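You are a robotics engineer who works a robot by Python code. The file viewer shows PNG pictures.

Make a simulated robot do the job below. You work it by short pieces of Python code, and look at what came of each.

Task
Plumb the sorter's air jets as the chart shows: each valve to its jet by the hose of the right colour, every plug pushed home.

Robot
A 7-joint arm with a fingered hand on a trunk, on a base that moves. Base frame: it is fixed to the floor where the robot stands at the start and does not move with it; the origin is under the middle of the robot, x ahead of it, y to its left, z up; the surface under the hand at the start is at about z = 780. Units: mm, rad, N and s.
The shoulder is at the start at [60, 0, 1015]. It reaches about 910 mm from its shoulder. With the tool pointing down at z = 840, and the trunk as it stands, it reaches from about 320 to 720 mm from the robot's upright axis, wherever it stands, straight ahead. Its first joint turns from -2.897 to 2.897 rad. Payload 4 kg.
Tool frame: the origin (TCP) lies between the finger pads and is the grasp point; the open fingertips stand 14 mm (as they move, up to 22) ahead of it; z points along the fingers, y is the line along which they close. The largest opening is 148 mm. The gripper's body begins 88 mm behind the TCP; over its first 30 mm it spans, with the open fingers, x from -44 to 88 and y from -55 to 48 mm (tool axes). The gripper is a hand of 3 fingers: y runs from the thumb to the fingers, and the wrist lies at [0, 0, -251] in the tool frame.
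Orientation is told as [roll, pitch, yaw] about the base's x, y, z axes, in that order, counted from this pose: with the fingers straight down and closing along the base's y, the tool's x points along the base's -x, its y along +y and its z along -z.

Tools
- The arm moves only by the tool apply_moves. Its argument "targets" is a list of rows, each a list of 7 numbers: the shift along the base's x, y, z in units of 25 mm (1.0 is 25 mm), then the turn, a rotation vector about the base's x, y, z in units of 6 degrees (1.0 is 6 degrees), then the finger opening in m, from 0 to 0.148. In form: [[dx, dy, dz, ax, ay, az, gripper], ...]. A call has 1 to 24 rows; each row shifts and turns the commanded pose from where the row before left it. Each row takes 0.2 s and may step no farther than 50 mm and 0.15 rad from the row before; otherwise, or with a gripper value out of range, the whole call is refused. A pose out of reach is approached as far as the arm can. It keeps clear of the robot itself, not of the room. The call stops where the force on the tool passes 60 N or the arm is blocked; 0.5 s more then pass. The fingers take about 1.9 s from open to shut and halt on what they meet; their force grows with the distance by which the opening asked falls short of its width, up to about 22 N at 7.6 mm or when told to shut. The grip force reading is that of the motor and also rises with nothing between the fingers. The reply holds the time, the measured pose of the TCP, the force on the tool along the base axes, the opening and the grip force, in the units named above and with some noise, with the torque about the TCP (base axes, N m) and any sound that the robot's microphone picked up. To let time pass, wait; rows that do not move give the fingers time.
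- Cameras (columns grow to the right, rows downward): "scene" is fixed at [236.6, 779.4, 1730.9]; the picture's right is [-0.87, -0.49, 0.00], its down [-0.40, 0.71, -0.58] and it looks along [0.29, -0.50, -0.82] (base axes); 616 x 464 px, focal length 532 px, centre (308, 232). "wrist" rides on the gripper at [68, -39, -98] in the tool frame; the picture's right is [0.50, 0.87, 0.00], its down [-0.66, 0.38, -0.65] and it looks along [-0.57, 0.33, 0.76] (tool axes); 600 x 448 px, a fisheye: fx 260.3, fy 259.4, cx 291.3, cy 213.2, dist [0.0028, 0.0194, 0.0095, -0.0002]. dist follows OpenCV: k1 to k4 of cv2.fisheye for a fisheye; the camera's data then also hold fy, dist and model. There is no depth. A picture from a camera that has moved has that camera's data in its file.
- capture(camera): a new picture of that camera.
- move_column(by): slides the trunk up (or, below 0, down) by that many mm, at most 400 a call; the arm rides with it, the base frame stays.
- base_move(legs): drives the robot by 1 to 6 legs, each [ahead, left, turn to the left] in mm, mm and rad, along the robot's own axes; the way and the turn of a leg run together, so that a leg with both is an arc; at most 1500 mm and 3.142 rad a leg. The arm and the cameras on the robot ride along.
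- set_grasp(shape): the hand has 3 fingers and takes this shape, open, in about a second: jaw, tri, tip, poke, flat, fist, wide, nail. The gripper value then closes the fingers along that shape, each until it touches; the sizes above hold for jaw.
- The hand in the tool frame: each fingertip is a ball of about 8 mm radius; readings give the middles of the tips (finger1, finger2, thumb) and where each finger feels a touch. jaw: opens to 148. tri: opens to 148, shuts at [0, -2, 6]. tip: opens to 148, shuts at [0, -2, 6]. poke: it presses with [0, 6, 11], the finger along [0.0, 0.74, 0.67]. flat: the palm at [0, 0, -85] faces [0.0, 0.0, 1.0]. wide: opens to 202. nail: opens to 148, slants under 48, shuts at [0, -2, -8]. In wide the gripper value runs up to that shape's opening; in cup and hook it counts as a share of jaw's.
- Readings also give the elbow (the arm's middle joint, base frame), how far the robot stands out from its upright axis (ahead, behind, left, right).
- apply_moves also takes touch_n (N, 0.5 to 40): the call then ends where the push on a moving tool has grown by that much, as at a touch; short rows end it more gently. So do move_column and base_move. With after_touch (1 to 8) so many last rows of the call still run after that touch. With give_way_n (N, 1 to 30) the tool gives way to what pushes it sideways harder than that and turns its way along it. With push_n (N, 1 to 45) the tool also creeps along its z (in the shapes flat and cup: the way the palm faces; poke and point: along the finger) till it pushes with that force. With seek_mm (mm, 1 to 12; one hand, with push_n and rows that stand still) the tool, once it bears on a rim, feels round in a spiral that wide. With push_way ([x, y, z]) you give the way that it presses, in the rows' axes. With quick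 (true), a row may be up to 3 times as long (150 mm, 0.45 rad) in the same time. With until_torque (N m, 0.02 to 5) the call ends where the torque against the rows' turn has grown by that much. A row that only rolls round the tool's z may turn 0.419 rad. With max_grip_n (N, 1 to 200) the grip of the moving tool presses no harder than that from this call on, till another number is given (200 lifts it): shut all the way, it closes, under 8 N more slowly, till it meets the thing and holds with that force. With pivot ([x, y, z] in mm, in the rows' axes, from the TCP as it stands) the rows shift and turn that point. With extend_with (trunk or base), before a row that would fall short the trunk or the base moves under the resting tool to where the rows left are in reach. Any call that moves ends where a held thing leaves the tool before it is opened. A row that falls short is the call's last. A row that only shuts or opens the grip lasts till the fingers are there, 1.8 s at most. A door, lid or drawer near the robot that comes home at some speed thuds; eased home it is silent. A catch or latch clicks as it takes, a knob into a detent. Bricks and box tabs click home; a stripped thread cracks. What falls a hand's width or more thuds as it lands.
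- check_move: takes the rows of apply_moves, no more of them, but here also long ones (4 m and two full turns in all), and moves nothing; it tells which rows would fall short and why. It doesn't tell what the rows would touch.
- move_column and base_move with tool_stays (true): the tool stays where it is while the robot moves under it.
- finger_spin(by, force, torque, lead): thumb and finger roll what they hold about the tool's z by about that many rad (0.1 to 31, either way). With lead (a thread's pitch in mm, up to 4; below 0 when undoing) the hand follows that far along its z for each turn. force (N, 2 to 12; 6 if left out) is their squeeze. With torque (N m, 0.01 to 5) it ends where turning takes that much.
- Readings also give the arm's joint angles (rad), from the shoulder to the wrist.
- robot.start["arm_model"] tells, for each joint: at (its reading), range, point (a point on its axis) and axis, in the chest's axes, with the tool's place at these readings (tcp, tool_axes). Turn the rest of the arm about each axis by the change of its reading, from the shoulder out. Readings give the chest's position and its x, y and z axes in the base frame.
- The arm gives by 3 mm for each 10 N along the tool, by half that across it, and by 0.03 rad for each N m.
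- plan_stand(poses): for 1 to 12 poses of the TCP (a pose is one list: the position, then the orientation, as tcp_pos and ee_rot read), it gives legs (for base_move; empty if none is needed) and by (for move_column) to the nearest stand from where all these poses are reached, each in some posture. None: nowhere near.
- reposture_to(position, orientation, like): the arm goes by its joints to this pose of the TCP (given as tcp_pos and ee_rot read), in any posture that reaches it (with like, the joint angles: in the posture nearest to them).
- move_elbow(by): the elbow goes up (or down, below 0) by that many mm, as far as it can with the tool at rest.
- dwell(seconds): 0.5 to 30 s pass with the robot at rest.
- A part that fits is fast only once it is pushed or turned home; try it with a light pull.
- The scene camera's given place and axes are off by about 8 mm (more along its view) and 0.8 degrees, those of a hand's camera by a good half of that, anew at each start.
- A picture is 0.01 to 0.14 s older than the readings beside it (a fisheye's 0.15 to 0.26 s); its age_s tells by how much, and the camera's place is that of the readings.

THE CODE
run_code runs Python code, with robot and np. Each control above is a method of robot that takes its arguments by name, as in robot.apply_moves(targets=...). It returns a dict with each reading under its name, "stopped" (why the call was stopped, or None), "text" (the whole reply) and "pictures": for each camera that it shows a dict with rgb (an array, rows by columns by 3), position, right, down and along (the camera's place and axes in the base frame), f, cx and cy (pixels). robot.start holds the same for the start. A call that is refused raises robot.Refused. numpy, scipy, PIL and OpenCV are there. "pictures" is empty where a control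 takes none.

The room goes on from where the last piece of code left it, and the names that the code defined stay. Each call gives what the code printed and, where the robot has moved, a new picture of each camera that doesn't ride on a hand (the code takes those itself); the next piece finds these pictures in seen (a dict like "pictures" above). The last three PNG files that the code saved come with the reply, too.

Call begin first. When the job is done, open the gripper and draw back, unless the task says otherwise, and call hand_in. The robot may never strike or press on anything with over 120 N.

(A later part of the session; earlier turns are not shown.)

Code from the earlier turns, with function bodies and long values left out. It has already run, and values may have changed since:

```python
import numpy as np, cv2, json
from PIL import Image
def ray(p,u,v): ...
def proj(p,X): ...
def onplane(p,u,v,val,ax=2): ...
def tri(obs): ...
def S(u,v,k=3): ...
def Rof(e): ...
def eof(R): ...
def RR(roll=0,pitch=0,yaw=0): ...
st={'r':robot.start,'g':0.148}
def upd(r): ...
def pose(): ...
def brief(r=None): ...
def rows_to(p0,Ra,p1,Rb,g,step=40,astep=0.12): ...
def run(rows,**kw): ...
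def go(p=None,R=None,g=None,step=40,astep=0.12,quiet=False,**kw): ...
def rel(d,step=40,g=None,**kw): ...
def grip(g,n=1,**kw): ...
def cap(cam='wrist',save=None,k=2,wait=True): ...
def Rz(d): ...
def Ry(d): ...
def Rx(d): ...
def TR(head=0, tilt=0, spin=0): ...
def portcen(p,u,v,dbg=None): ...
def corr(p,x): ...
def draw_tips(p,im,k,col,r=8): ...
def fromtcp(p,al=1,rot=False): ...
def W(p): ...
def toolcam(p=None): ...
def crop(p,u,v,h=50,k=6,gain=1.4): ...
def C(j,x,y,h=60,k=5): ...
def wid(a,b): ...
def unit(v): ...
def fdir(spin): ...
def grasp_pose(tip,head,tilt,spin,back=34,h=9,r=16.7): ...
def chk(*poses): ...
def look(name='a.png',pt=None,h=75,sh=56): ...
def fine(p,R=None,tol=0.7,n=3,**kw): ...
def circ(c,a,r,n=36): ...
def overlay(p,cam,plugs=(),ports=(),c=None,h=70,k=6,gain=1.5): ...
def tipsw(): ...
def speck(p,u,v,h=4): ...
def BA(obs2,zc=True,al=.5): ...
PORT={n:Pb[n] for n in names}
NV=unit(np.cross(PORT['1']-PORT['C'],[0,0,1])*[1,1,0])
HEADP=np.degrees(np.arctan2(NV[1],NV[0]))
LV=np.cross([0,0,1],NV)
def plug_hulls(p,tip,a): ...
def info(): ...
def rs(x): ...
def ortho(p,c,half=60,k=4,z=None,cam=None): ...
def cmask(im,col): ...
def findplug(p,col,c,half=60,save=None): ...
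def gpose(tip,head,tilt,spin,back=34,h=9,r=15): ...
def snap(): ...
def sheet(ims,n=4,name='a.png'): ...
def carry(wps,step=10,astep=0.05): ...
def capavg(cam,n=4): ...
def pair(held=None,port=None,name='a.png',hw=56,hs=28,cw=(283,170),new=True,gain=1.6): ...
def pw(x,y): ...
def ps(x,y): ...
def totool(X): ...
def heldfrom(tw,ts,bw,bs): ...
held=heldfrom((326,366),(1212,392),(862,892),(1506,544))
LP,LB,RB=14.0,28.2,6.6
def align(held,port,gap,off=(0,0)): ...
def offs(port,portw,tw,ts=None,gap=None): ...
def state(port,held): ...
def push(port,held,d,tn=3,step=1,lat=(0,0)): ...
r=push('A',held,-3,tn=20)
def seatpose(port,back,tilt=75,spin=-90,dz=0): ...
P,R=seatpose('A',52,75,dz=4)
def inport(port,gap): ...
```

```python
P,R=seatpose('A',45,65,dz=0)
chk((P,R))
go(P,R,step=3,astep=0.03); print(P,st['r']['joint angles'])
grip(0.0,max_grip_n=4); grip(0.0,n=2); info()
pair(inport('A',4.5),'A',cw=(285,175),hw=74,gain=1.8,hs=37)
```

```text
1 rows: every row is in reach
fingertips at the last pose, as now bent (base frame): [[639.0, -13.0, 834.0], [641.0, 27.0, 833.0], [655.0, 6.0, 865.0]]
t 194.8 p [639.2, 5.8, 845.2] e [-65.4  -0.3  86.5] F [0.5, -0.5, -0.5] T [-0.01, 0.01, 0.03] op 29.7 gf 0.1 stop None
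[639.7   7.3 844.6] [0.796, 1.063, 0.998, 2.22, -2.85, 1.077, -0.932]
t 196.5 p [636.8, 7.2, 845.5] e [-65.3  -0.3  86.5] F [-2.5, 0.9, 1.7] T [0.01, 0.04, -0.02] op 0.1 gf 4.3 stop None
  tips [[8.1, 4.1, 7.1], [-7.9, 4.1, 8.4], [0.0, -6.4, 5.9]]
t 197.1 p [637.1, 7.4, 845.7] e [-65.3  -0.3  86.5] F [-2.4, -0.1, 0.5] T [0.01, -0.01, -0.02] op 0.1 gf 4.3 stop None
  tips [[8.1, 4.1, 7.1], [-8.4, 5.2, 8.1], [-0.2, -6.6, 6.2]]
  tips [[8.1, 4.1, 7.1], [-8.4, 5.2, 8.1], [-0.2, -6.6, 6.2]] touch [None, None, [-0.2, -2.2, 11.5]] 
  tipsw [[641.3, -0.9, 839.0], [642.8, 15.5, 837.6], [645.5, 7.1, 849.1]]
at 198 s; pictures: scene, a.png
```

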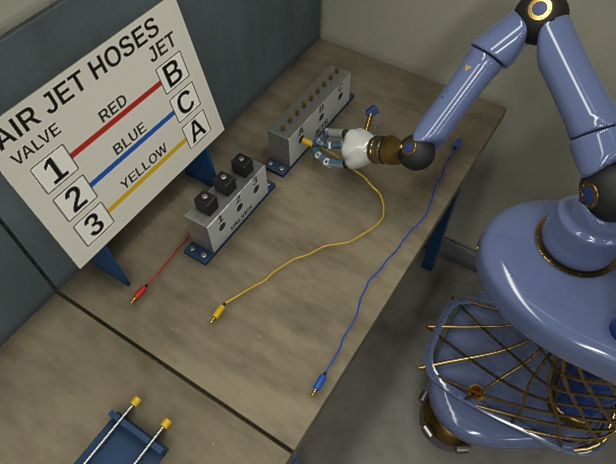

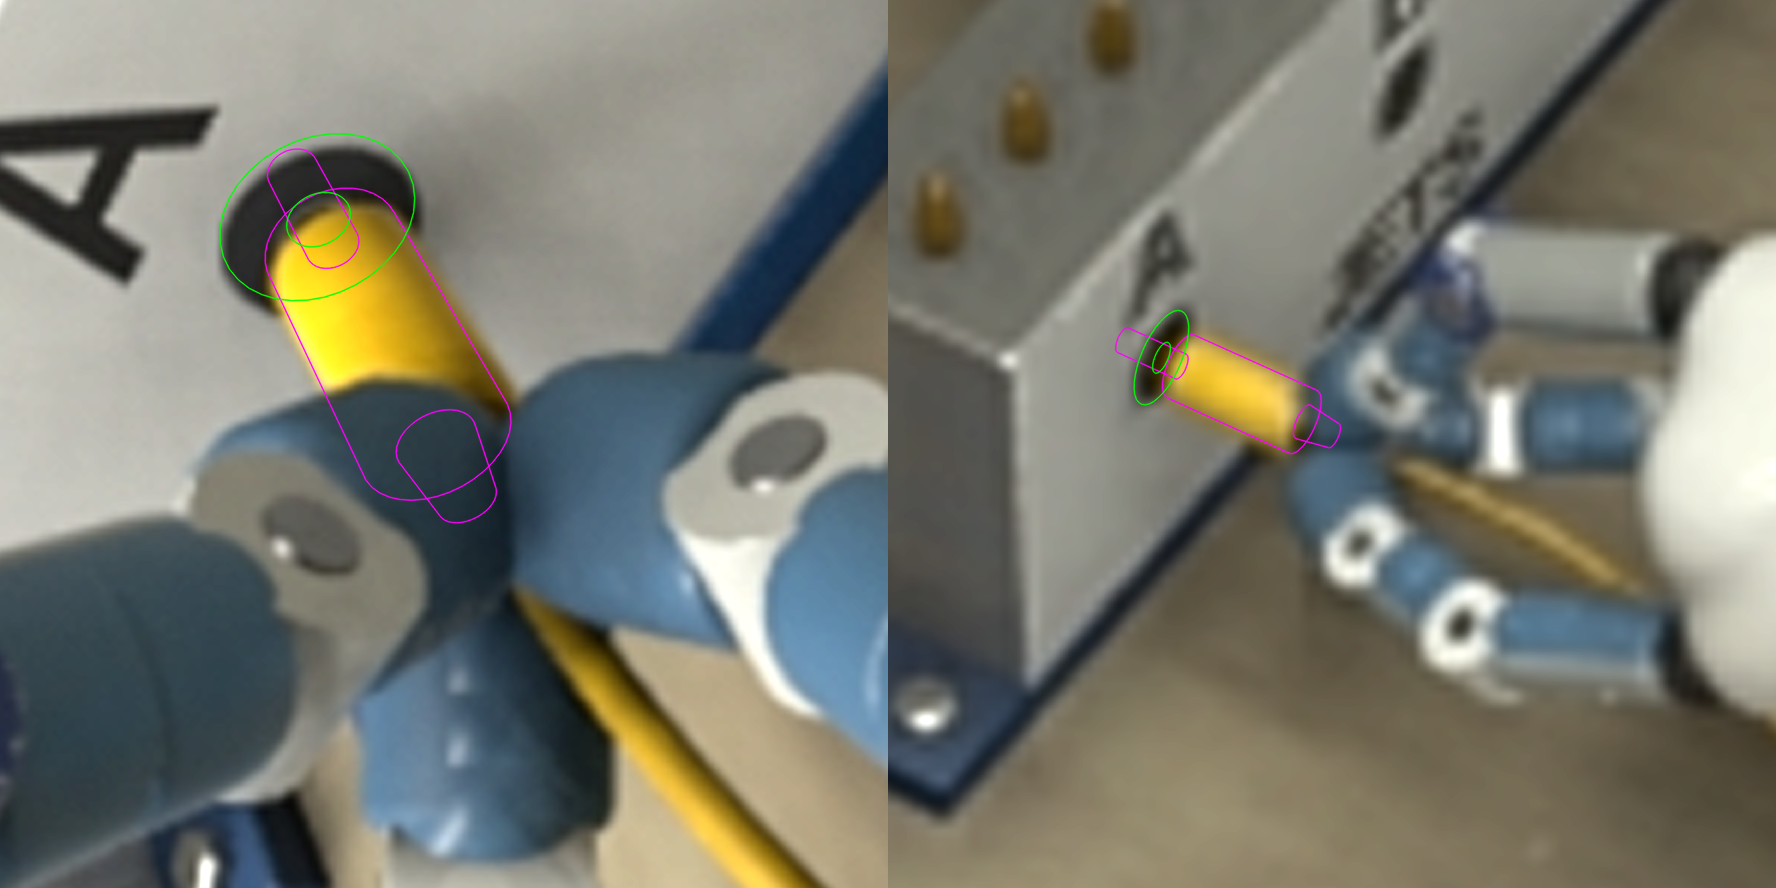

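```python
def tipdist(port):
    r=st['r']; p,R=pose(); q=p+R@[0,0,5]-PORT[port]; F=np.array(r['wrist_force'])
    ex=[l for l in r['text'].split('\n') if any(w in l.lower() for w in('sound','click','heard','mic'))]
    tw=[None if t is None else (lambda d:np.array([d@NV,d@LV,d[2]]).round(1).tolist())(p+R@np.array(t)-PORT[port]) for t in (r.get('touch') or [])]
    print('tips(in,left,up)',np.array([q@NV,q@LV,q[2]]),'F',np.array([F@NV,F@LV,F[2]]),'op',r['opening'],'touch',tw,'|',r['stopped'] and r['stopped'][:40],ex); return F@NV
for i in range(8):
    r=run(rows_to(np.zeros(3),np.eye(3),NV*2,np.eye(3),st['g'],1)); f=tipdist('A')
    if f<-24 or r['stopped']: break
pair(inport('A',0),'A',cw=(285,175),hw=74,gain=1.8,hs=37)
```

```text
tips(in,left,up) [-46.3   0.8   1.4] F [-5.9  0.9  0.7] op 0.1 touch [None, [-40.8, 3.8, -3.8], [-39.9, 0.9, -0.7]] | None []
tips(in,left,up) [-45.1  -0.3   2.2] F [-9.3  0.7  1.4] op 0.1 touch [[-39.6, -3.3, -2.1], [-39.7, 2.2, -2.8], [-40.0, 0.4, 1.7]] | None []
tips(in,left,up) [-44.6   0.    2.4] F [-11.    0.5   1.1] op 0.1 touch [[-40.1, -3.0, -2.0], [-40.7, 3.6, -3.0], [-41.0, 0.4, 0.1]] | None []
tips(in,left,up) [-43.7   0.7   2.4] F [-14.7   0.4   0. ] op 0.1 touch [[-39.4, -2.4, -2.8], [-39.2, 2.6, -3.0], [-40.0, -1.1, 0.8]] | None []
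tips(in,left,up) [-42.7   0.5   2.1] F [-18.7   1.2   1.2] op 0.1 touch [[-39.9, -2.4, -2.5], [-39.2, 2.8, -3.7], [-38.7, 0.1, 0.2]] | None []
tips(in,left,up) [-39.1  -0.7   2. ] F [-15.4   0.6   2.2] op 0.1 touch [[-35.5, -4.3, -3.2], [-36.2, 1.2, -2.7], [-35.6, -0.4, -0.7]] | None ['heard: snap']
tips(in,left,up) [-38.7  -0.5   1.8] F [-19.4   1.    1.9] op 0.1 touch [[-35.8, -5.3, -3.1], [-35.4, 0.7, -3.0], [-35.1, -1.7, -1.0]] | None []
tips(in,left,up) [-37.2  -0.1   1.9] F [-22.    1.6   2.3] op 0.1 touch [[-34.2, -4.3, -3.0], [-34.0, 1.2, -2.7], [-34.6, 0.0, -0.0]] | None []
at 203 s; pictures: scene, a.png
```

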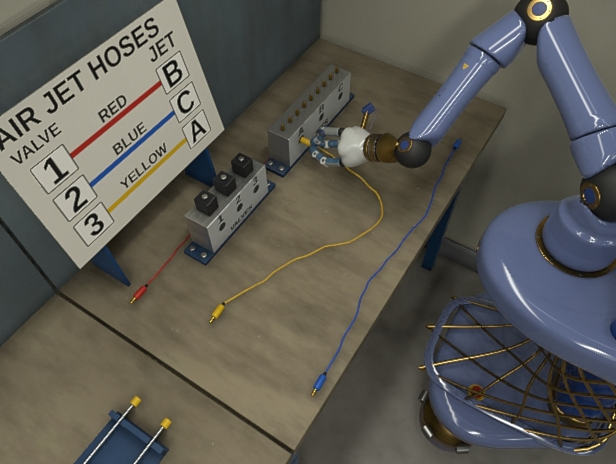

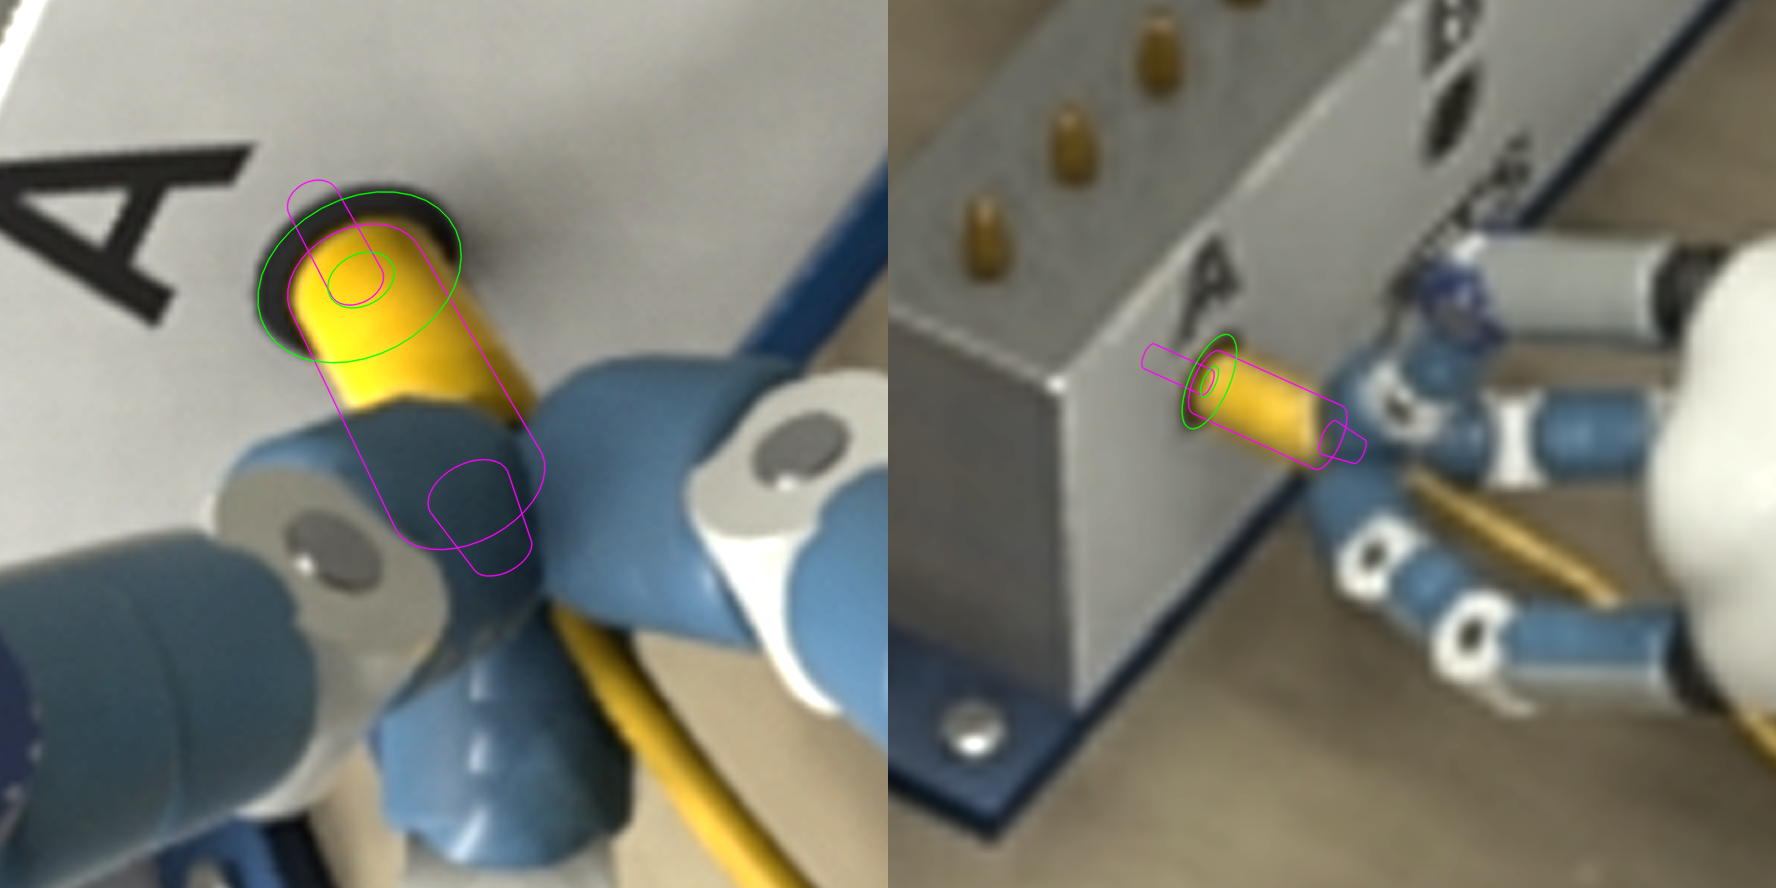

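```python
for i in range(2):
    r=run(rows_to(np.zeros(3),np.eye(3),NV*1.5,np.eye(3),st['g'],1)); f=tipdist('A')
r=run(rows_to(np.zeros(3),np.eye(3),-NV*14,np.eye(3),st['g'],3)); tipdist('A')
grip(0.036,n=2); tipdist('A')
go(pose()[0]-NV*5+[0,0,25],TR(HEADP,45,-90),step=6,astep=0.06)
pair(inport('A',0),'A',cw=(285,150),hw=74,gain=1.8,hs=37)
```

```text
tips(in,left,up) [-39.1   1.1   3.3] F [-26.7   0.7   2.8] op 0.1 touch [[-36.6, -3.2, -1.9], [-35.8, 3.0, -2.2], [-36.1, 1.1, 1.8]] | None []
tips(in,left,up) [-37.1   0.8   2.6] F [-28.6   1.    1.9] op 0.1 touch [[-35.2, -3.3, -2.6], [-35.7, 3.0, -3.4], [-32.1, 0.7, 0.3]] | None []
tips(in,left,up) [-43.2   1.    2.1] F [-2.8  3.2  1.8] op 0.1 touch [[-37.7, -1.9, -2.6], [-37.4, 2.5, -2.7], [-37.3, 0.5, 0.4]] | None []
t 207.8 p [642.6, 7.5, 847.3] e [-65.2   0.   86.5] F [0.6, -0.6, 0.7] T [0.03, 0.02, 0.02] op 36.6 gf 0.0 stop None
  tips [[23.4, 13.2, 6.5], [-22.6, 13.4, 6.1], [-0.2, -26.1, 6.3]]
tips(in,left,up) [-42.1   0.3   2.7] F [ 0.6 -0.6  0.7] op 36.6 touch [] | None []
t 209.4 p [639.1, 5.5, 871.9] e [-44.9   0.1  86.6] F [-0.1, 0.1, 0.4] T [0.03, 0.05, 0.02] op 36.6 gf 0.0 stop None
at 210 s; pictures: scene, a.png
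```

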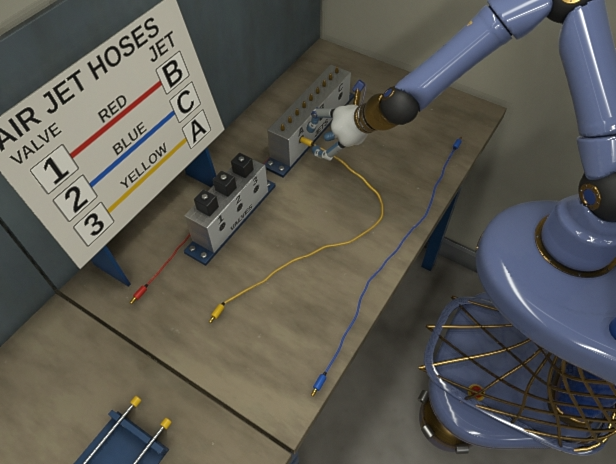

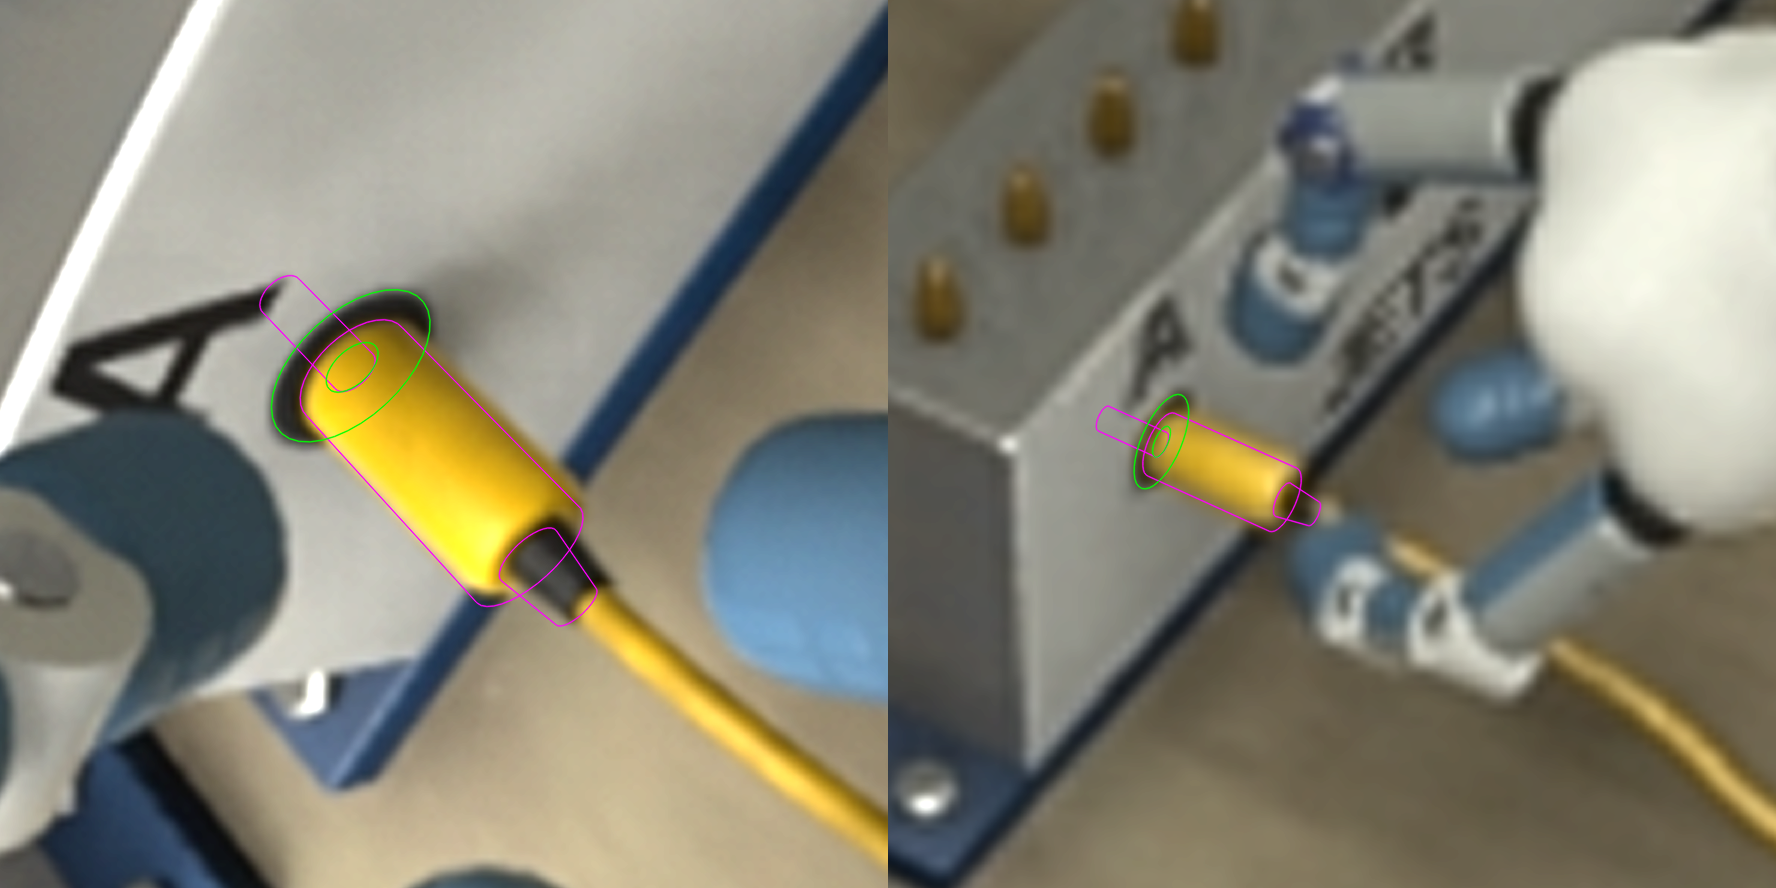

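```python
go(pose()[0]+[-30,0,50],quiet=True)
chk(([480,-120,920],TR(-50,25,-70)),([385,-225,860],TR(-90,20,-70)))
go([480,-120,920],TR(-50,25,-70),g=0.08); go([385,-225,850],TR(-90,20,-70)); print(st['r']['joint angles'],st['r']['elbow'])
a=cap(save='b.png',k=1); tip,ax,head=findplug(a,'b',[378,-215],save='a.png')
```

```text
5 rows: every row is in reach
fingertips at the last pose, as now bent (base frame): [[368.0, -209.0, 848.0], [411.0, -224.0, 854.0], [376.0, -251.0, 864.0]]
t 213.2 p [481.3, -121.2, 919.4] e [-23.8  -8.4  21.8] F [-0.9, -0.4, 0.2] T [0.0, -0.01, -0.02] op 79.7 gf 0.0 stop None
t 214.8 p [381.6, -224.0, 850.8] e [-18.7  -6.6 -19. ] F [0.3, -0.1, 1.1] T [0.0, 0.0, -0.03] op 79.7 gf 0.2 stop None
[1.124, 0.414, 0.82, 2.224, -0.991, 0.768, -0.799] [151.2, -133.4, 1316.7]
plug tip [ 385.5 -235.5  786.9] head -47.5 edge off -2.04
at 215 s; pictures: scene, b.png, a.png
```

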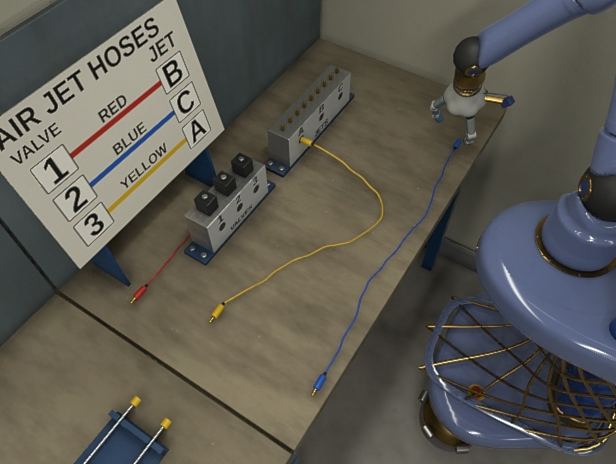

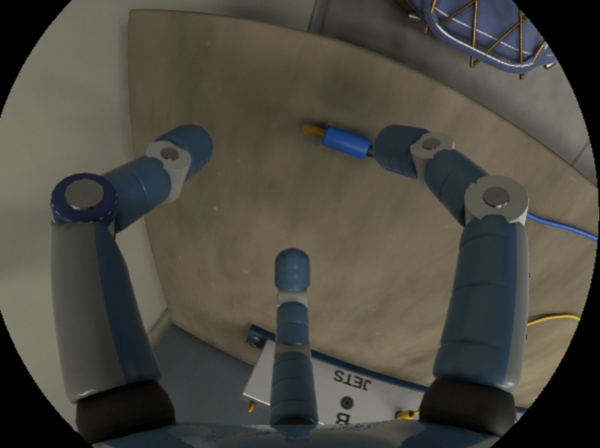

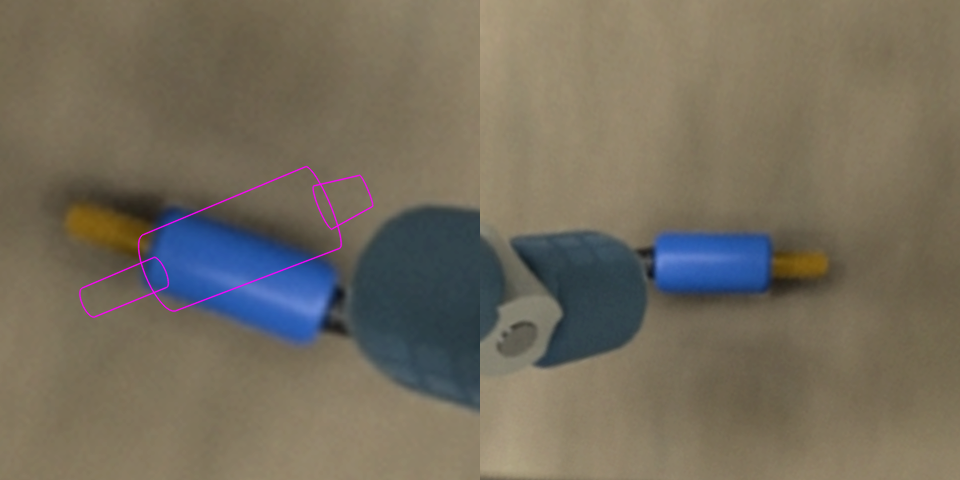

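```python
def cmask(im,col):
    h=cv2.cvtColor(cv2.GaussianBlur(im,(0,0),1.2),cv2.COLOR_RGB2HSV).astype(int); H,Sa,V=h[...,0],h[...,1],h[...,2]
    if col=='y': return (H>=18)&(H<=32)&(Sa>150)&(V>55)
    if col=='b': return (H>=106)&(H<=122)&(Sa>105)&(V>35)
    if col=='r': return ((H<=7)|(H>=172))&(Sa>115)&(V>35)
_fp=findplug
def findplug(p,col,c,hint,half=60,save=None):
    t,aa,hd=_fp(p,col,c,half,None)
    if aa@(Rz(hint)@[1,0,0])<0:
        t=t-aa*(2*LP+LB); aa=-aa; hd=np.degrees(np.arctan2(aa[1],aa[0])); print('flipped',t,hd)
    if save:
        cam=W(p); im,_=ortho(p,c,half,4)
        Image.fromarray(np.hstack([overlay(p,cam,[(t,aa)],c=proj(cam,t-aa*28),h=60,k=4),cv2.resize(cv2.convertScaleAbs(im,alpha=1.5),(480,480))])).save(save)
    return t,aa,hd
tip,ax,head=findplug(a,'b',[378,-215],-90,save='b.png')
P,R=gpose(tip,head,40,-90,back=37); chk((P+[0,0,40],R),(P,R))
grip(0.034); go(P+[0,0,45],R,quiet=True); go(P+[0,0,20],R,step=10)
a=cap(); Image.fromarray(overlay(a,W(a),[(tip,ax)],c=proj(W(a),tip-ax*28),h=70)).save('a.png'); print(P)
```

```text
plug tip [ 371.8 -240.8  786.9] head -90.3 edge off 0.09
2 rows: every row is in reach
fingertips at the last pose, as now bent (base frame): [[333.0, -192.0, 778.0], [415.0, -192.0, 778.0], [373.0, -247.0, 825.0]]
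t 217.0 p [381.6, -224.0, 851.2] e [-18.7  -6.6 -18.9] F [-0.7, -0.8, 0.5] T [-0.01, 0.02, -0.03] op 35.4 gf 0.1 stop None
  tips [[17.3, 10.3, 3.9], [-18.3, 10.2, 3.9], [0.2, -22.0, 3.7]]
t 219.4 p [372.0, -204.5, 818.9] e [-39.9   0.2  -0.6] F [-0.8, -0.1, 0.0] T [-0.01, 0.02, -0.01] op 35.5 gf 0.0 stop None
[ 372.  -205.7  798.7]
at 220 s; pictures: scene, b.png, a.png
```

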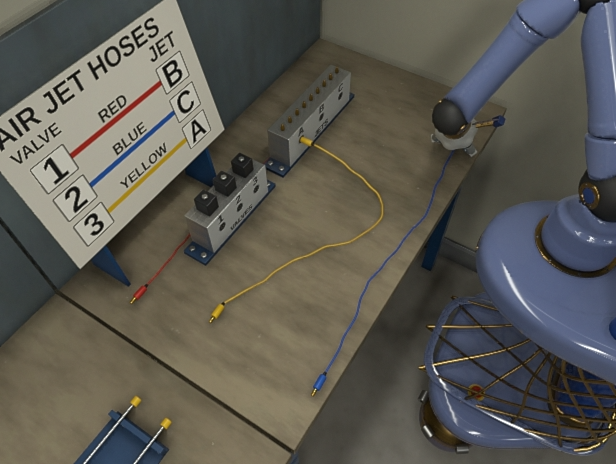

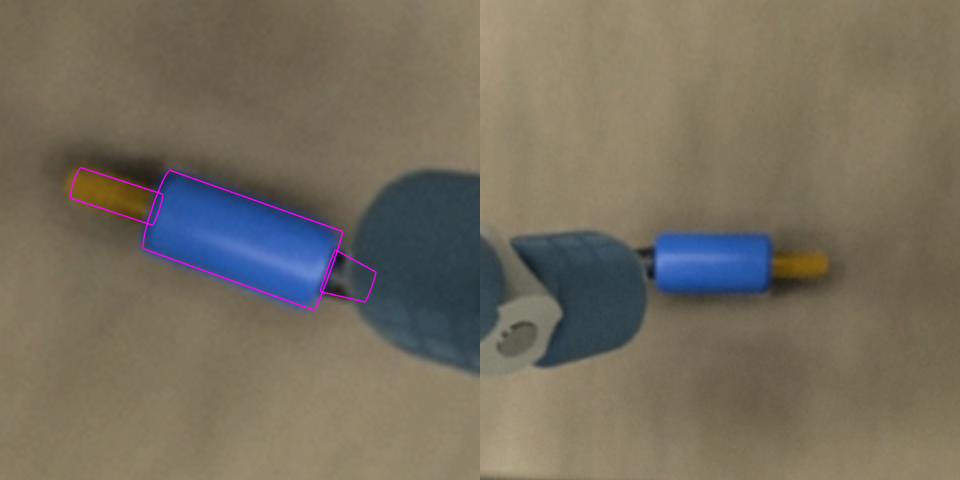

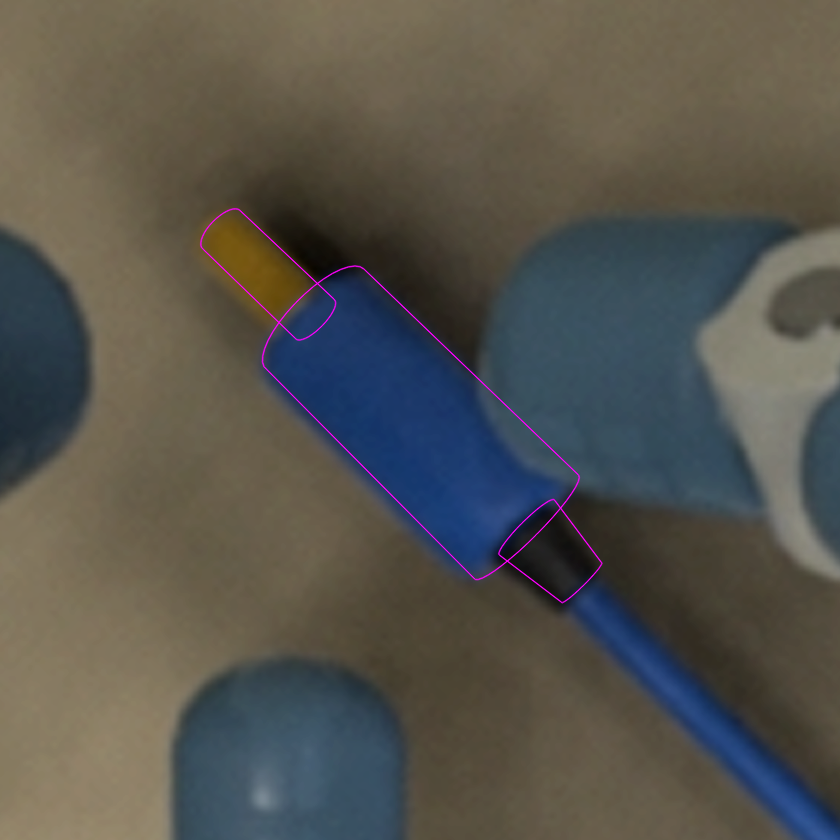

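```python
def q(r=None):
    r=st['r']; t=r.get('touch'); T=np.array(r['fingertips']); p,R=pose()
    d=[None if x is None else (np.array(x)-T[i]).round(1).tolist() for i,x in enumerate(t)] if t else None
    print(' p',r['tcp_pos'],'F',r['wrist_force'],'op',r['opening'],'gf',r['grasp_force'],'tips',T.tolist(),'touch-tip',d,r['stopped'] and r['stopped'][:45])
def G(g,n=1,**kw): st['g']=g; run([[0,0,0,0,0,0,g]]*n,**kw); q()
def M(d,step=2.5,**kw): run(rows_to(np.zeros(3),np.eye(3),d,np.eye(3),st['g'],step),**kw); q()
def pick(P,R):
    ims=[]
    G(0.026); go(P+[0,0,7],R,step=4,quiet=True); M([0,0,-13],step=1.5,touch_n=2.5)
    G(0.017,n=2); G(0.017,n=3,push_n=4,push_way=[0,0,-1]); ims.append(snap())
    G(0.0,n=1,max_grip_n=3); G(0.0,n=3); ims.append(snap())
    M([0,0,5]); M([0,0,6]); M([0,0,8]); ims.append(snap())
    for f in [5,8,11,14]: G(0.0,n=4,max_grip_n=f)
    ims.append(snap()); sheet(ims)
pick(P,R)
```

```text
p [372.0, -204.3, 819.2] F [0.4, 0.2, -0.5] op 25.5 gf 0.0 tips [[17.4, 10.4, 6.2], [-17.1, 9.3, 5.0], [0.0, -21.2, 5.3]] touch-tip None None
STOPPED stopped in row 7: the force on the tool changed by as much as was asked; the commanded pose now lies on the row's line, as far along as the tool got
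 p [371.3, -206.8, 800.3] F [-0.4, 0.0, 3.0] op 25.0 gf 0.0 tips [[17.9, 9.8, 6.3], [-18.3, 10.2, 6.5], [0.0, -21.2, 5.3]] touch-tip [[-3.7, 3.4, 8.8], [3.8, 2.8, 8.7], None] stopped in row 7: the force on the tool chang
 p [372.8, -206.3, 799.9] F [0.2, 0.5, -0.3] op 20.7 gf 4.5 tips [[13.1, 6.9, 4.4], [-12.4, 8.0, 4.5], [0.5, -14.9, 4.3]] touch-tip [[-5.7, 0.7, 1.2], [6.8, 0.1, -0.2], None] None
 p [373.2, -206.5, 796.5] F [-1.5, 1.6, 2.7] op 20.9 gf 4.3 tips [[12.6, 5.9, 4.2], [-13.5, 6.2, 4.2], [0.5, -14.9, 4.3]] touch-tip [[-5.9, 1.2, 1.2], [7.5, 0.3, 0.1], None] None
 p [373.3, -206.6, 796.5] F [0.4, 0.9, 2.3] op 21.9 gf 3.1 tips [[12.6, 5.9, 4.2], [-13.5, 6.2, 4.2], [-0.2, -14.8, 3.9]] touch-tip [[-5.4, 1.0, 0.7], [7.7, 0.7, 0.6], None] None
 p [373.3, -206.6, 796.5] F [-0.6, 0.1, 2.0] op 21.9 gf 3.1 tips [[12.6, 5.9, 4.2], [-13.5, 6.2, 4.2], [-0.2, -14.8, 3.9]] touch-tip [[-5.7, 0.8, 0.2], [7.5, 0.6, 1.2], None] None
 p [373.3, -206.4, 801.4] F [0.1, 0.2, 0.6] op 21.2 gf 3.2 tips [[15.2, 7.4, 5.7], [-13.1, 6.6, 4.5], [-0.2, -14.8, 3.9]] touch-tip [[-8.7, 0.9, 0.2], [6.7, 1.8, 0.9], None] None
 p [372.4, -207.7, 808.6] F [-0.4, 0.3, -0.3] op 21.1 gf 3.0 tips [[13.2, 7.6, 4.1], [-13.1, 6.6, 4.5], [-0.2, -14.8, 3.9]] touch-tip [[-5.6, 0.4, 2.2], [7.4, 1.4, 0.1], None] None
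 p [373.0, -206.2, 815.2] F [-0.5, -0.5, -0.4] op 21.1 gf 3.3 tips [[13.2, 7.6, 4.1], [-13.1, 6.6, 4.5], [-0.2, -14.8, 3.9]] touch-tip [[-5.9, 0.2, 1.8], [6.4, 1.1, -0.4], None] None
 p [373.2, -206.3, 815.2] F [0.9, -0.4, -0.5] op 18.8 gf 5.1 tips [[12.1, 5.4, 4.0], [-13.0, 4.6, 3.8], [0.2, -11.9, 2.4]] touch-tip [[-5.0, 0.0, 0.8], [7.2, 1.3, 1.6], None] None
 p [373.2, -206.3, 815.2] F [0.2, 0.4, 0.0] op 17.7 gf 7.9 tips [[11.7, 4.4, 4.2], [-11.4, 4.1, 4.6], [0.3, -9.6, 3.2]] touch-tip [[-6.1, 0.8, 0.7], [4.9, 2.0, 0.3], [-0.7, 4.4, 4.1]] None
 p [373.2, -206.3, 815.2] F [0.0, 0.3, -0.5] op 16.4 gf 11.2 tips [[11.6, 2.9, 2.6], [-11.1, 2.7, 3.3], [1.0, -6.6, 1.1]] touch-tip [[-6.3, 0.7, 2.5], [4.9, 1.7, 1.5], [-1.2, 3.8, 5.0]] None
 p [373.2, -206.3, 815.2] F [-0.4, -0.5, -0.3] op 16.8 gf 14.3 tips [[11.6, 2.9, 2.6], [-11.1, 2.7, 3.3], [1.0, -6.6, 1.1]] touch-tip [[-6.6, 1.1, 1.7], [4.6, 0.9, 2.2], [-1.9, 3.4, 3.7]] None
at 244 s; pictures: scene, a.png
```

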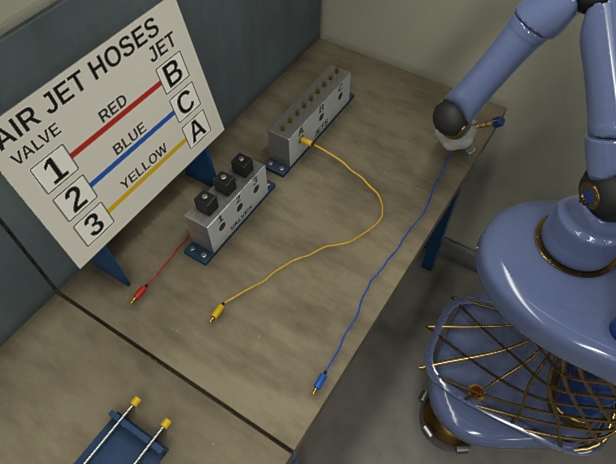

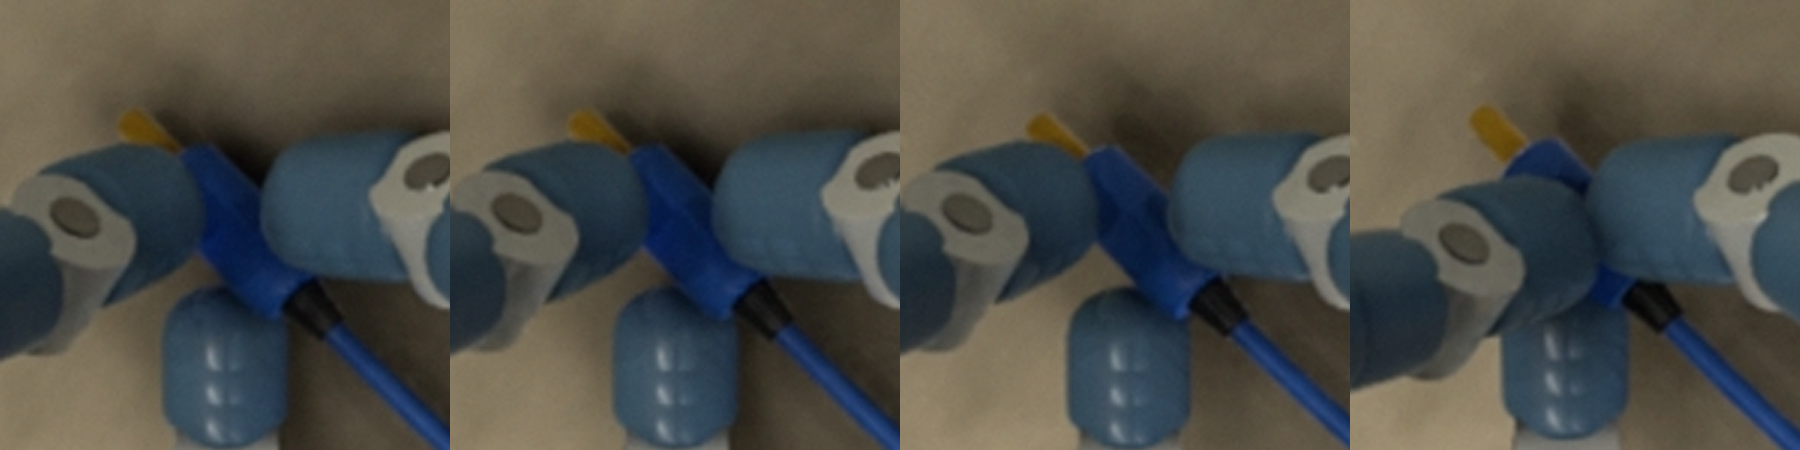

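```python
G(0.0,n=3,max_grip_n=10)
def carry(wps,step=10,astep=0.05):
    for p,R in wps:
        r=go(p,R,step=step,astep=astep,quiet=True); q()
        if r['stopped'] or not r.get('touch'): return False
    return True
wps=[([430,-205,822],TR(-70,40,-90)),([500,-195,825],TR(-45,42,-90)),([560,-180,835],TR(-20,44,-90)),([605,-170,852],TR(HEADP,45,-90))]
chk(*wps,(PORT['C']-NV*20+[0,0,10],TR(HEADP,45,-90)))
ok=carry(wps); print(st['r']['joint angles'],st['r']['elbow'])
pair(None,'C',cw=(285,170),hw=64)
```

```text
p [373.2, -206.3, 815.2] F [0.5, 0.6, -0.2] op 16.5 gf 10.0 tips [[11.6, 2.9, 2.6], [-11.1, 2.7, 3.3], [0.3, -7.5, 2.5]] touch-tip [[-5.2, 0.7, 2.8], [5.6, 1.8, 1.8], [-0.2, 4.4, 3.2]] None
5 rows: every row is in reach
fingertips at the last pose, as now bent (base frame): [[658.0, -186.0, 848.0], [659.0, -164.0, 849.0], [665.0, -175.0, 857.0]]
 p [429.8, -205.2, 821.3] F [0.8, 0.5, -0.1] op 17.9 gf 9.9 tips [[11.6, 2.9, 2.6], [-11.1, 2.7, 3.3], [0.0, -8.5, 0.4]] touch-tip [[-5.1, 0.8, 2.7], [5.5, 1.1, 2.2], None] None
STOPPED stopped in row 9: the held thing left the tool; the commanded pose is now the measured one
 p [481.6, -196.1, 823.1] F [-0.3, 0.7, -0.9] op 18.1 gf 9.6 tips [[11.6, 2.9, 2.6], [-11.1, 2.7, 3.3], [0.0, -8.5, 0.4]] touch-tip [[-5.5, 1.2, 2.3], [5.6, 2.3, 1.7], None] stopped in row 9: the held thing left the too
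[0.808, 0.56, 0.67, 2.342, -2.009, 0.782, -0.703] [218.9, -128.4, 1287.1]
at 253 s; pictures: scene, a.png
```

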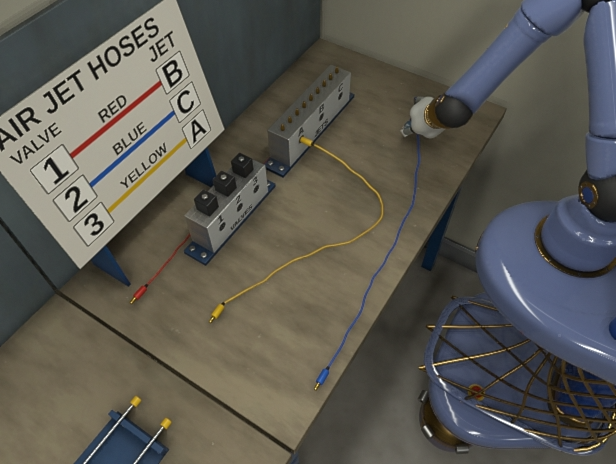

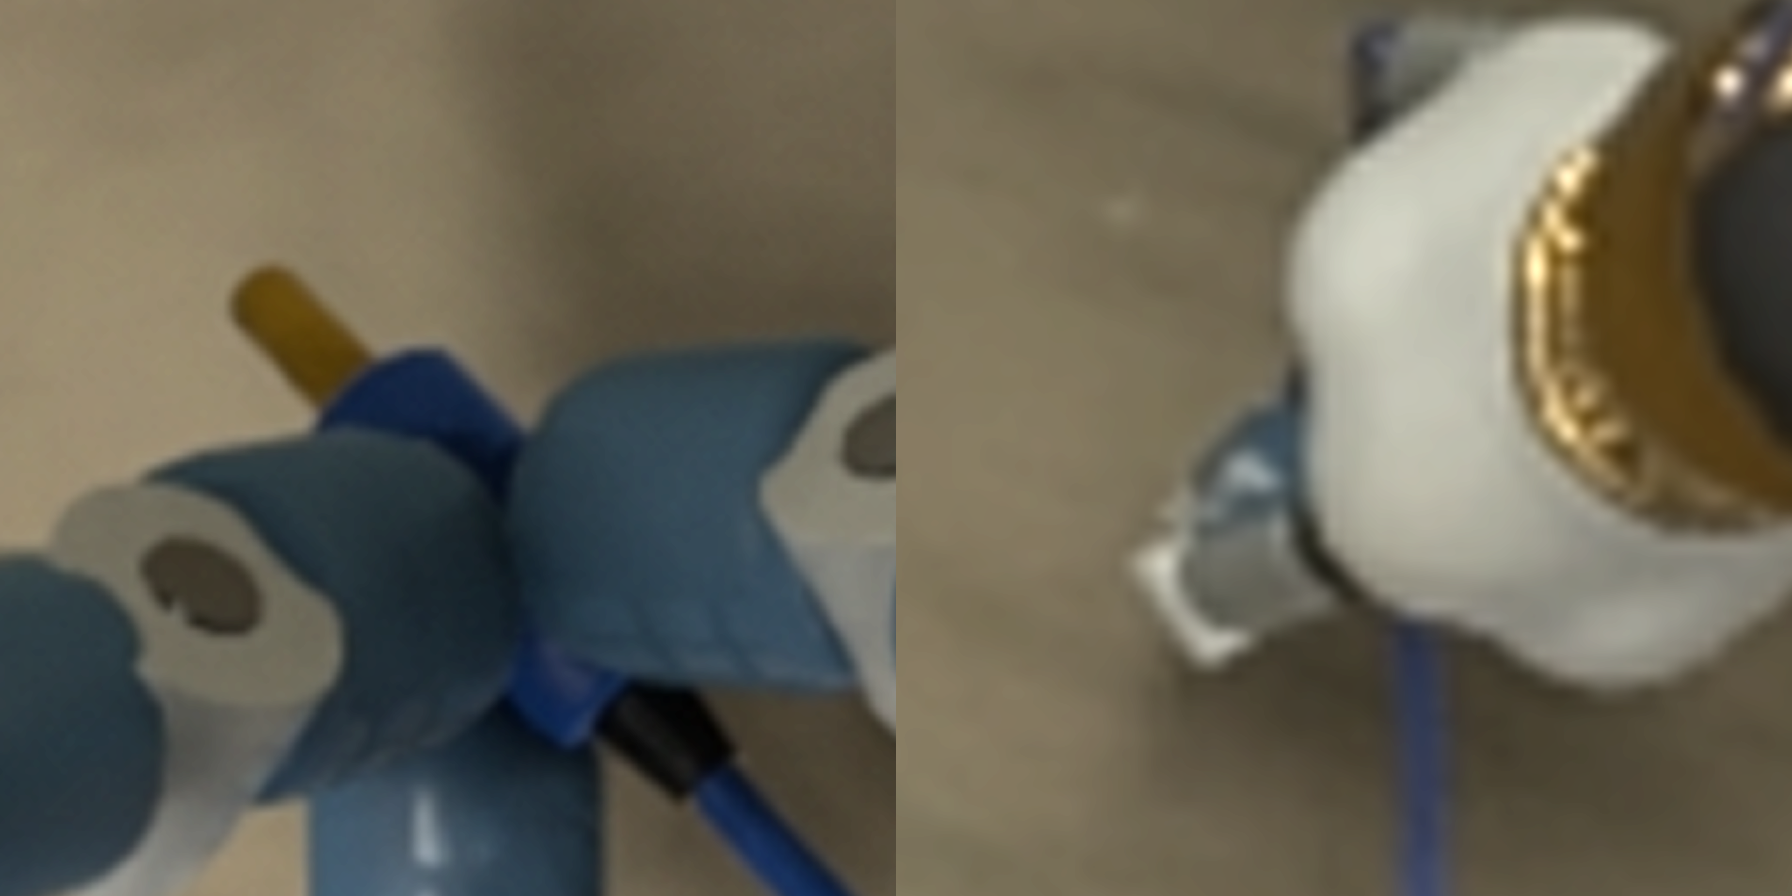

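```python
G(0.0,n=4,max_grip_n=14)
ok=carry([([520,-190,826],TR(-40,42,-90))]+wps[2:]); print(st['r']['joint angles'],st['r']['elbow'])
pair(None,'C',cw=(285,170),hw=64)
```

```text
p [481.6, -196.0, 823.1] F [-0.8, -0.5, 0.6] op 17.0 gf 13.8 tips [[11.1, 2.0, 3.8], [-10.7, 1.7, 2.6], [-0.1, -6.9, 1.1]] touch-tip [[-4.6, 0.7, 2.0], [4.5, 2.1, 3.1], [0.6, 4.3, 3.8]] None
 p [518.6, -192.1, 825.8] F [-0.9, 1.2, -0.6] op 17.0 gf 14.2 tips [[11.1, 2.0, 3.8], [-10.7, 1.7, 2.6], [0.1, -6.3, -0.3]] touch-tip [[-4.6, 2.4, 2.0], [4.8, 3.0, 3.9], None] None
 p [561.2, -179.7, 835.7] F [0.0, 0.1, -0.4] op 17.0 gf 14.2 tips [[11.1, 2.0, 3.8], [-10.7, 1.7, 2.6], [0.1, -6.3, -0.3]] touch-tip [[-5.0, 2.2, 2.9], [4.1, 2.4, 5.0], None] None
 p [605.0, -170.2, 852.3] F [0.1, -0.1, -0.7] op 16.5 gf 14.2 tips [[10.8, 2.8, 3.6], [-10.7, 1.7, 2.6], [0.1, -6.3, -0.3]] touch-tip [[-4.9, 0.6, 4.4], [4.9, 1.7, 6.3], None] None
[1.052, 0.693, 0.791, 2.061, -2.578, 0.213, -1.117] [198.6, -190.2, 1259.5]
at 261 s; pictures: scene, a.png
```

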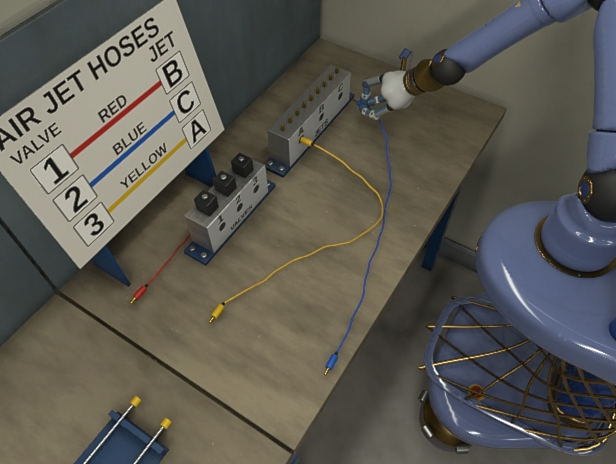

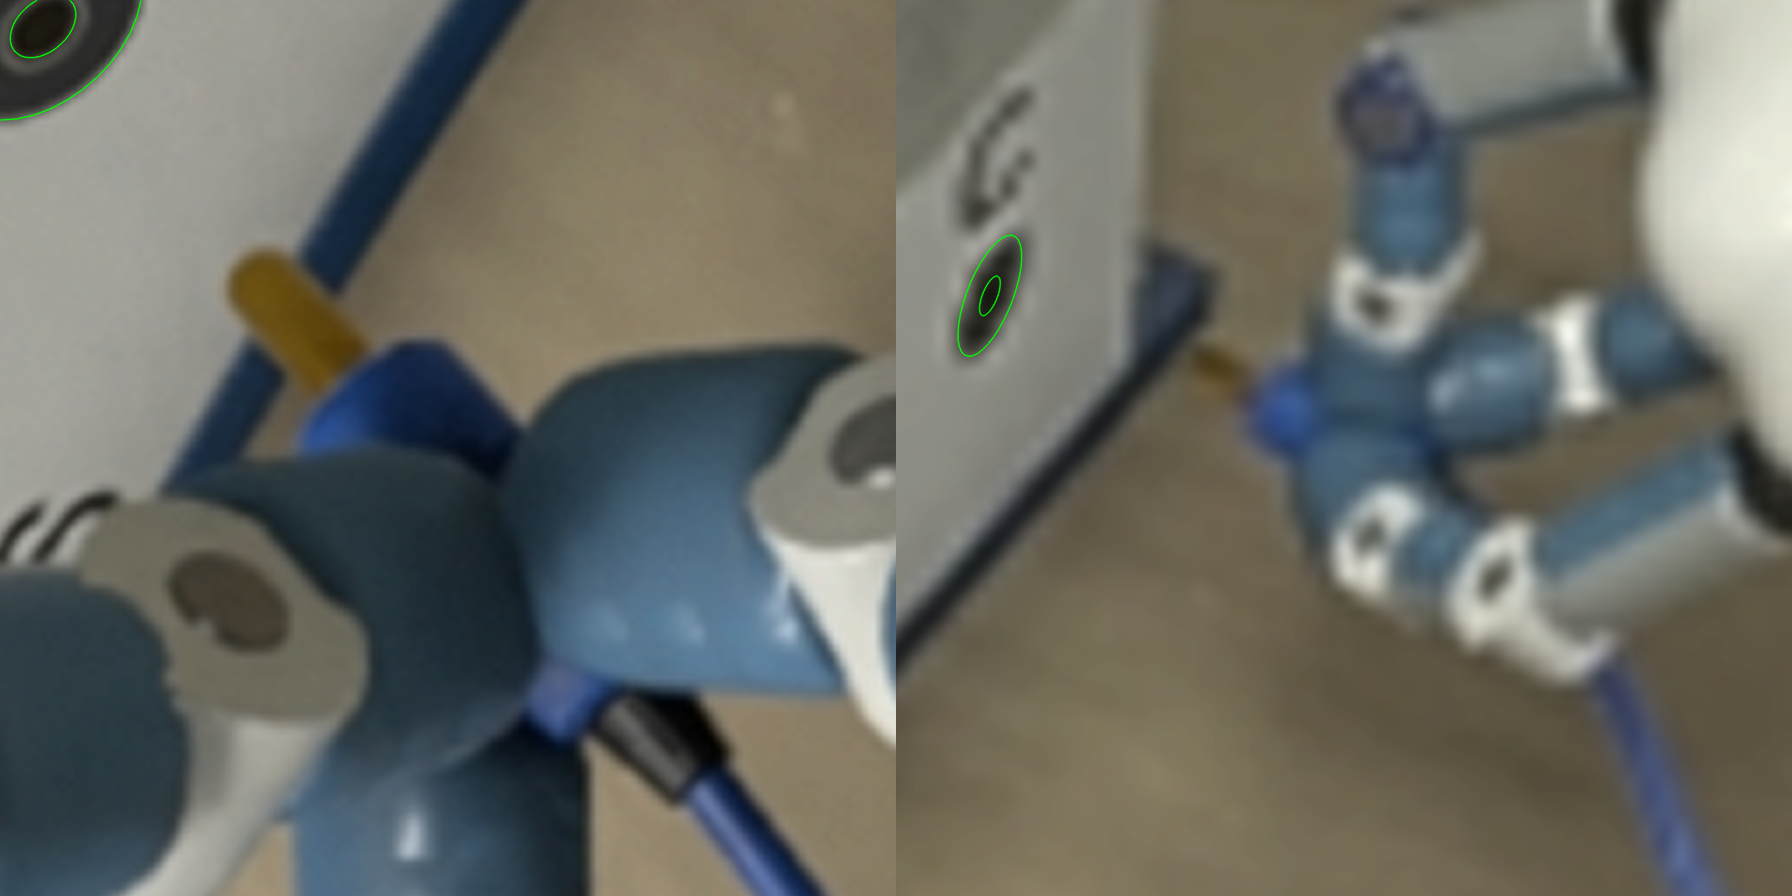

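```python
M([-8,0,-38],step=10); M([0,0,-18],step=2,touch_n=2.5)
G(0.03,n=3); M([0,0,22],step=6); G(0.06); go(pose()[0]+[-5,0,15],TR(HEADP,35,-90))
a=cap(save='b.png',k=1); tip,ax,head=findplug(a,'b',[610,-170],0,save='a.png')
```

```text
p [598.3, -168.0, 813.8] F [1.3, -0.8, 0.8] op 16.9 gf 13.9 tips [[11.0, 3.0, 3.2], [-10.7, 1.7, 2.6], [0.1, -6.3, -0.3]] touch-tip [[-5.3, 1.4, 5.5], [4.4, 1.9, 5.5], None] None
STOPPED stopped in row 9: the force on the tool changed by as much as was asked; the commanded pose now lies on the row's line, as far along as the tool got
 p [598.7, -169.7, 796.9] F [0.6, -0.5, -0.1] op 16.9 gf 14.3 tips [[11.0, 3.0, 3.2], [-10.7, 1.7, 2.6], [0.1, -6.3, -0.3]] touch-tip [[-4.9, 1.1, 4.5], [4.7, 1.8, 5.1], [0.2, 3.5, 5.2]] stopped in row 9: the force on the tool chang
 p [597.8, -170.6, 799.2] F [2.5, -0.4, 5.6] op 29.1 gf 0.1 tips [[18.8, 9.6, 4.4], [-18.9, 10.4, 5.5], [0.1, -21.9, 5.9]] touch-tip [[-2.5, 4.9, 9.2], [2.5, 2.6, 8.5], None] None
 p [599.2, -168.7, 820.6] F [0.3, -0.5, 0.5] op 30.2 gf 0.1 tips [[20.2, 12.0, 6.0], [-19.8, 12.9, 6.2], [0.1, -21.9, 5.9]] touch-tip None None
 p [599.4, -168.5, 820.9] F [-0.3, -0.8, -0.2] op 58.8 gf 0.1 tips [[32.9, 18.4, 5.8], [-33.0, 19.1, 5.9], [0.4, -38.0, 5.9]] touch-tip None None
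t 270.0 p [592.9, -170.8, 836.5] e [-35.1  -0.1  86.6] F [0.9, 0.3, -0.7] T [0.0, 0.02, 0.01] op 59.0 gf 0.1 stop None
plug tip [ 635.1 -184.4  786.9] head -20.2 edge off -0.05
at 270 s; pictures: scene, b.png, a.png
```

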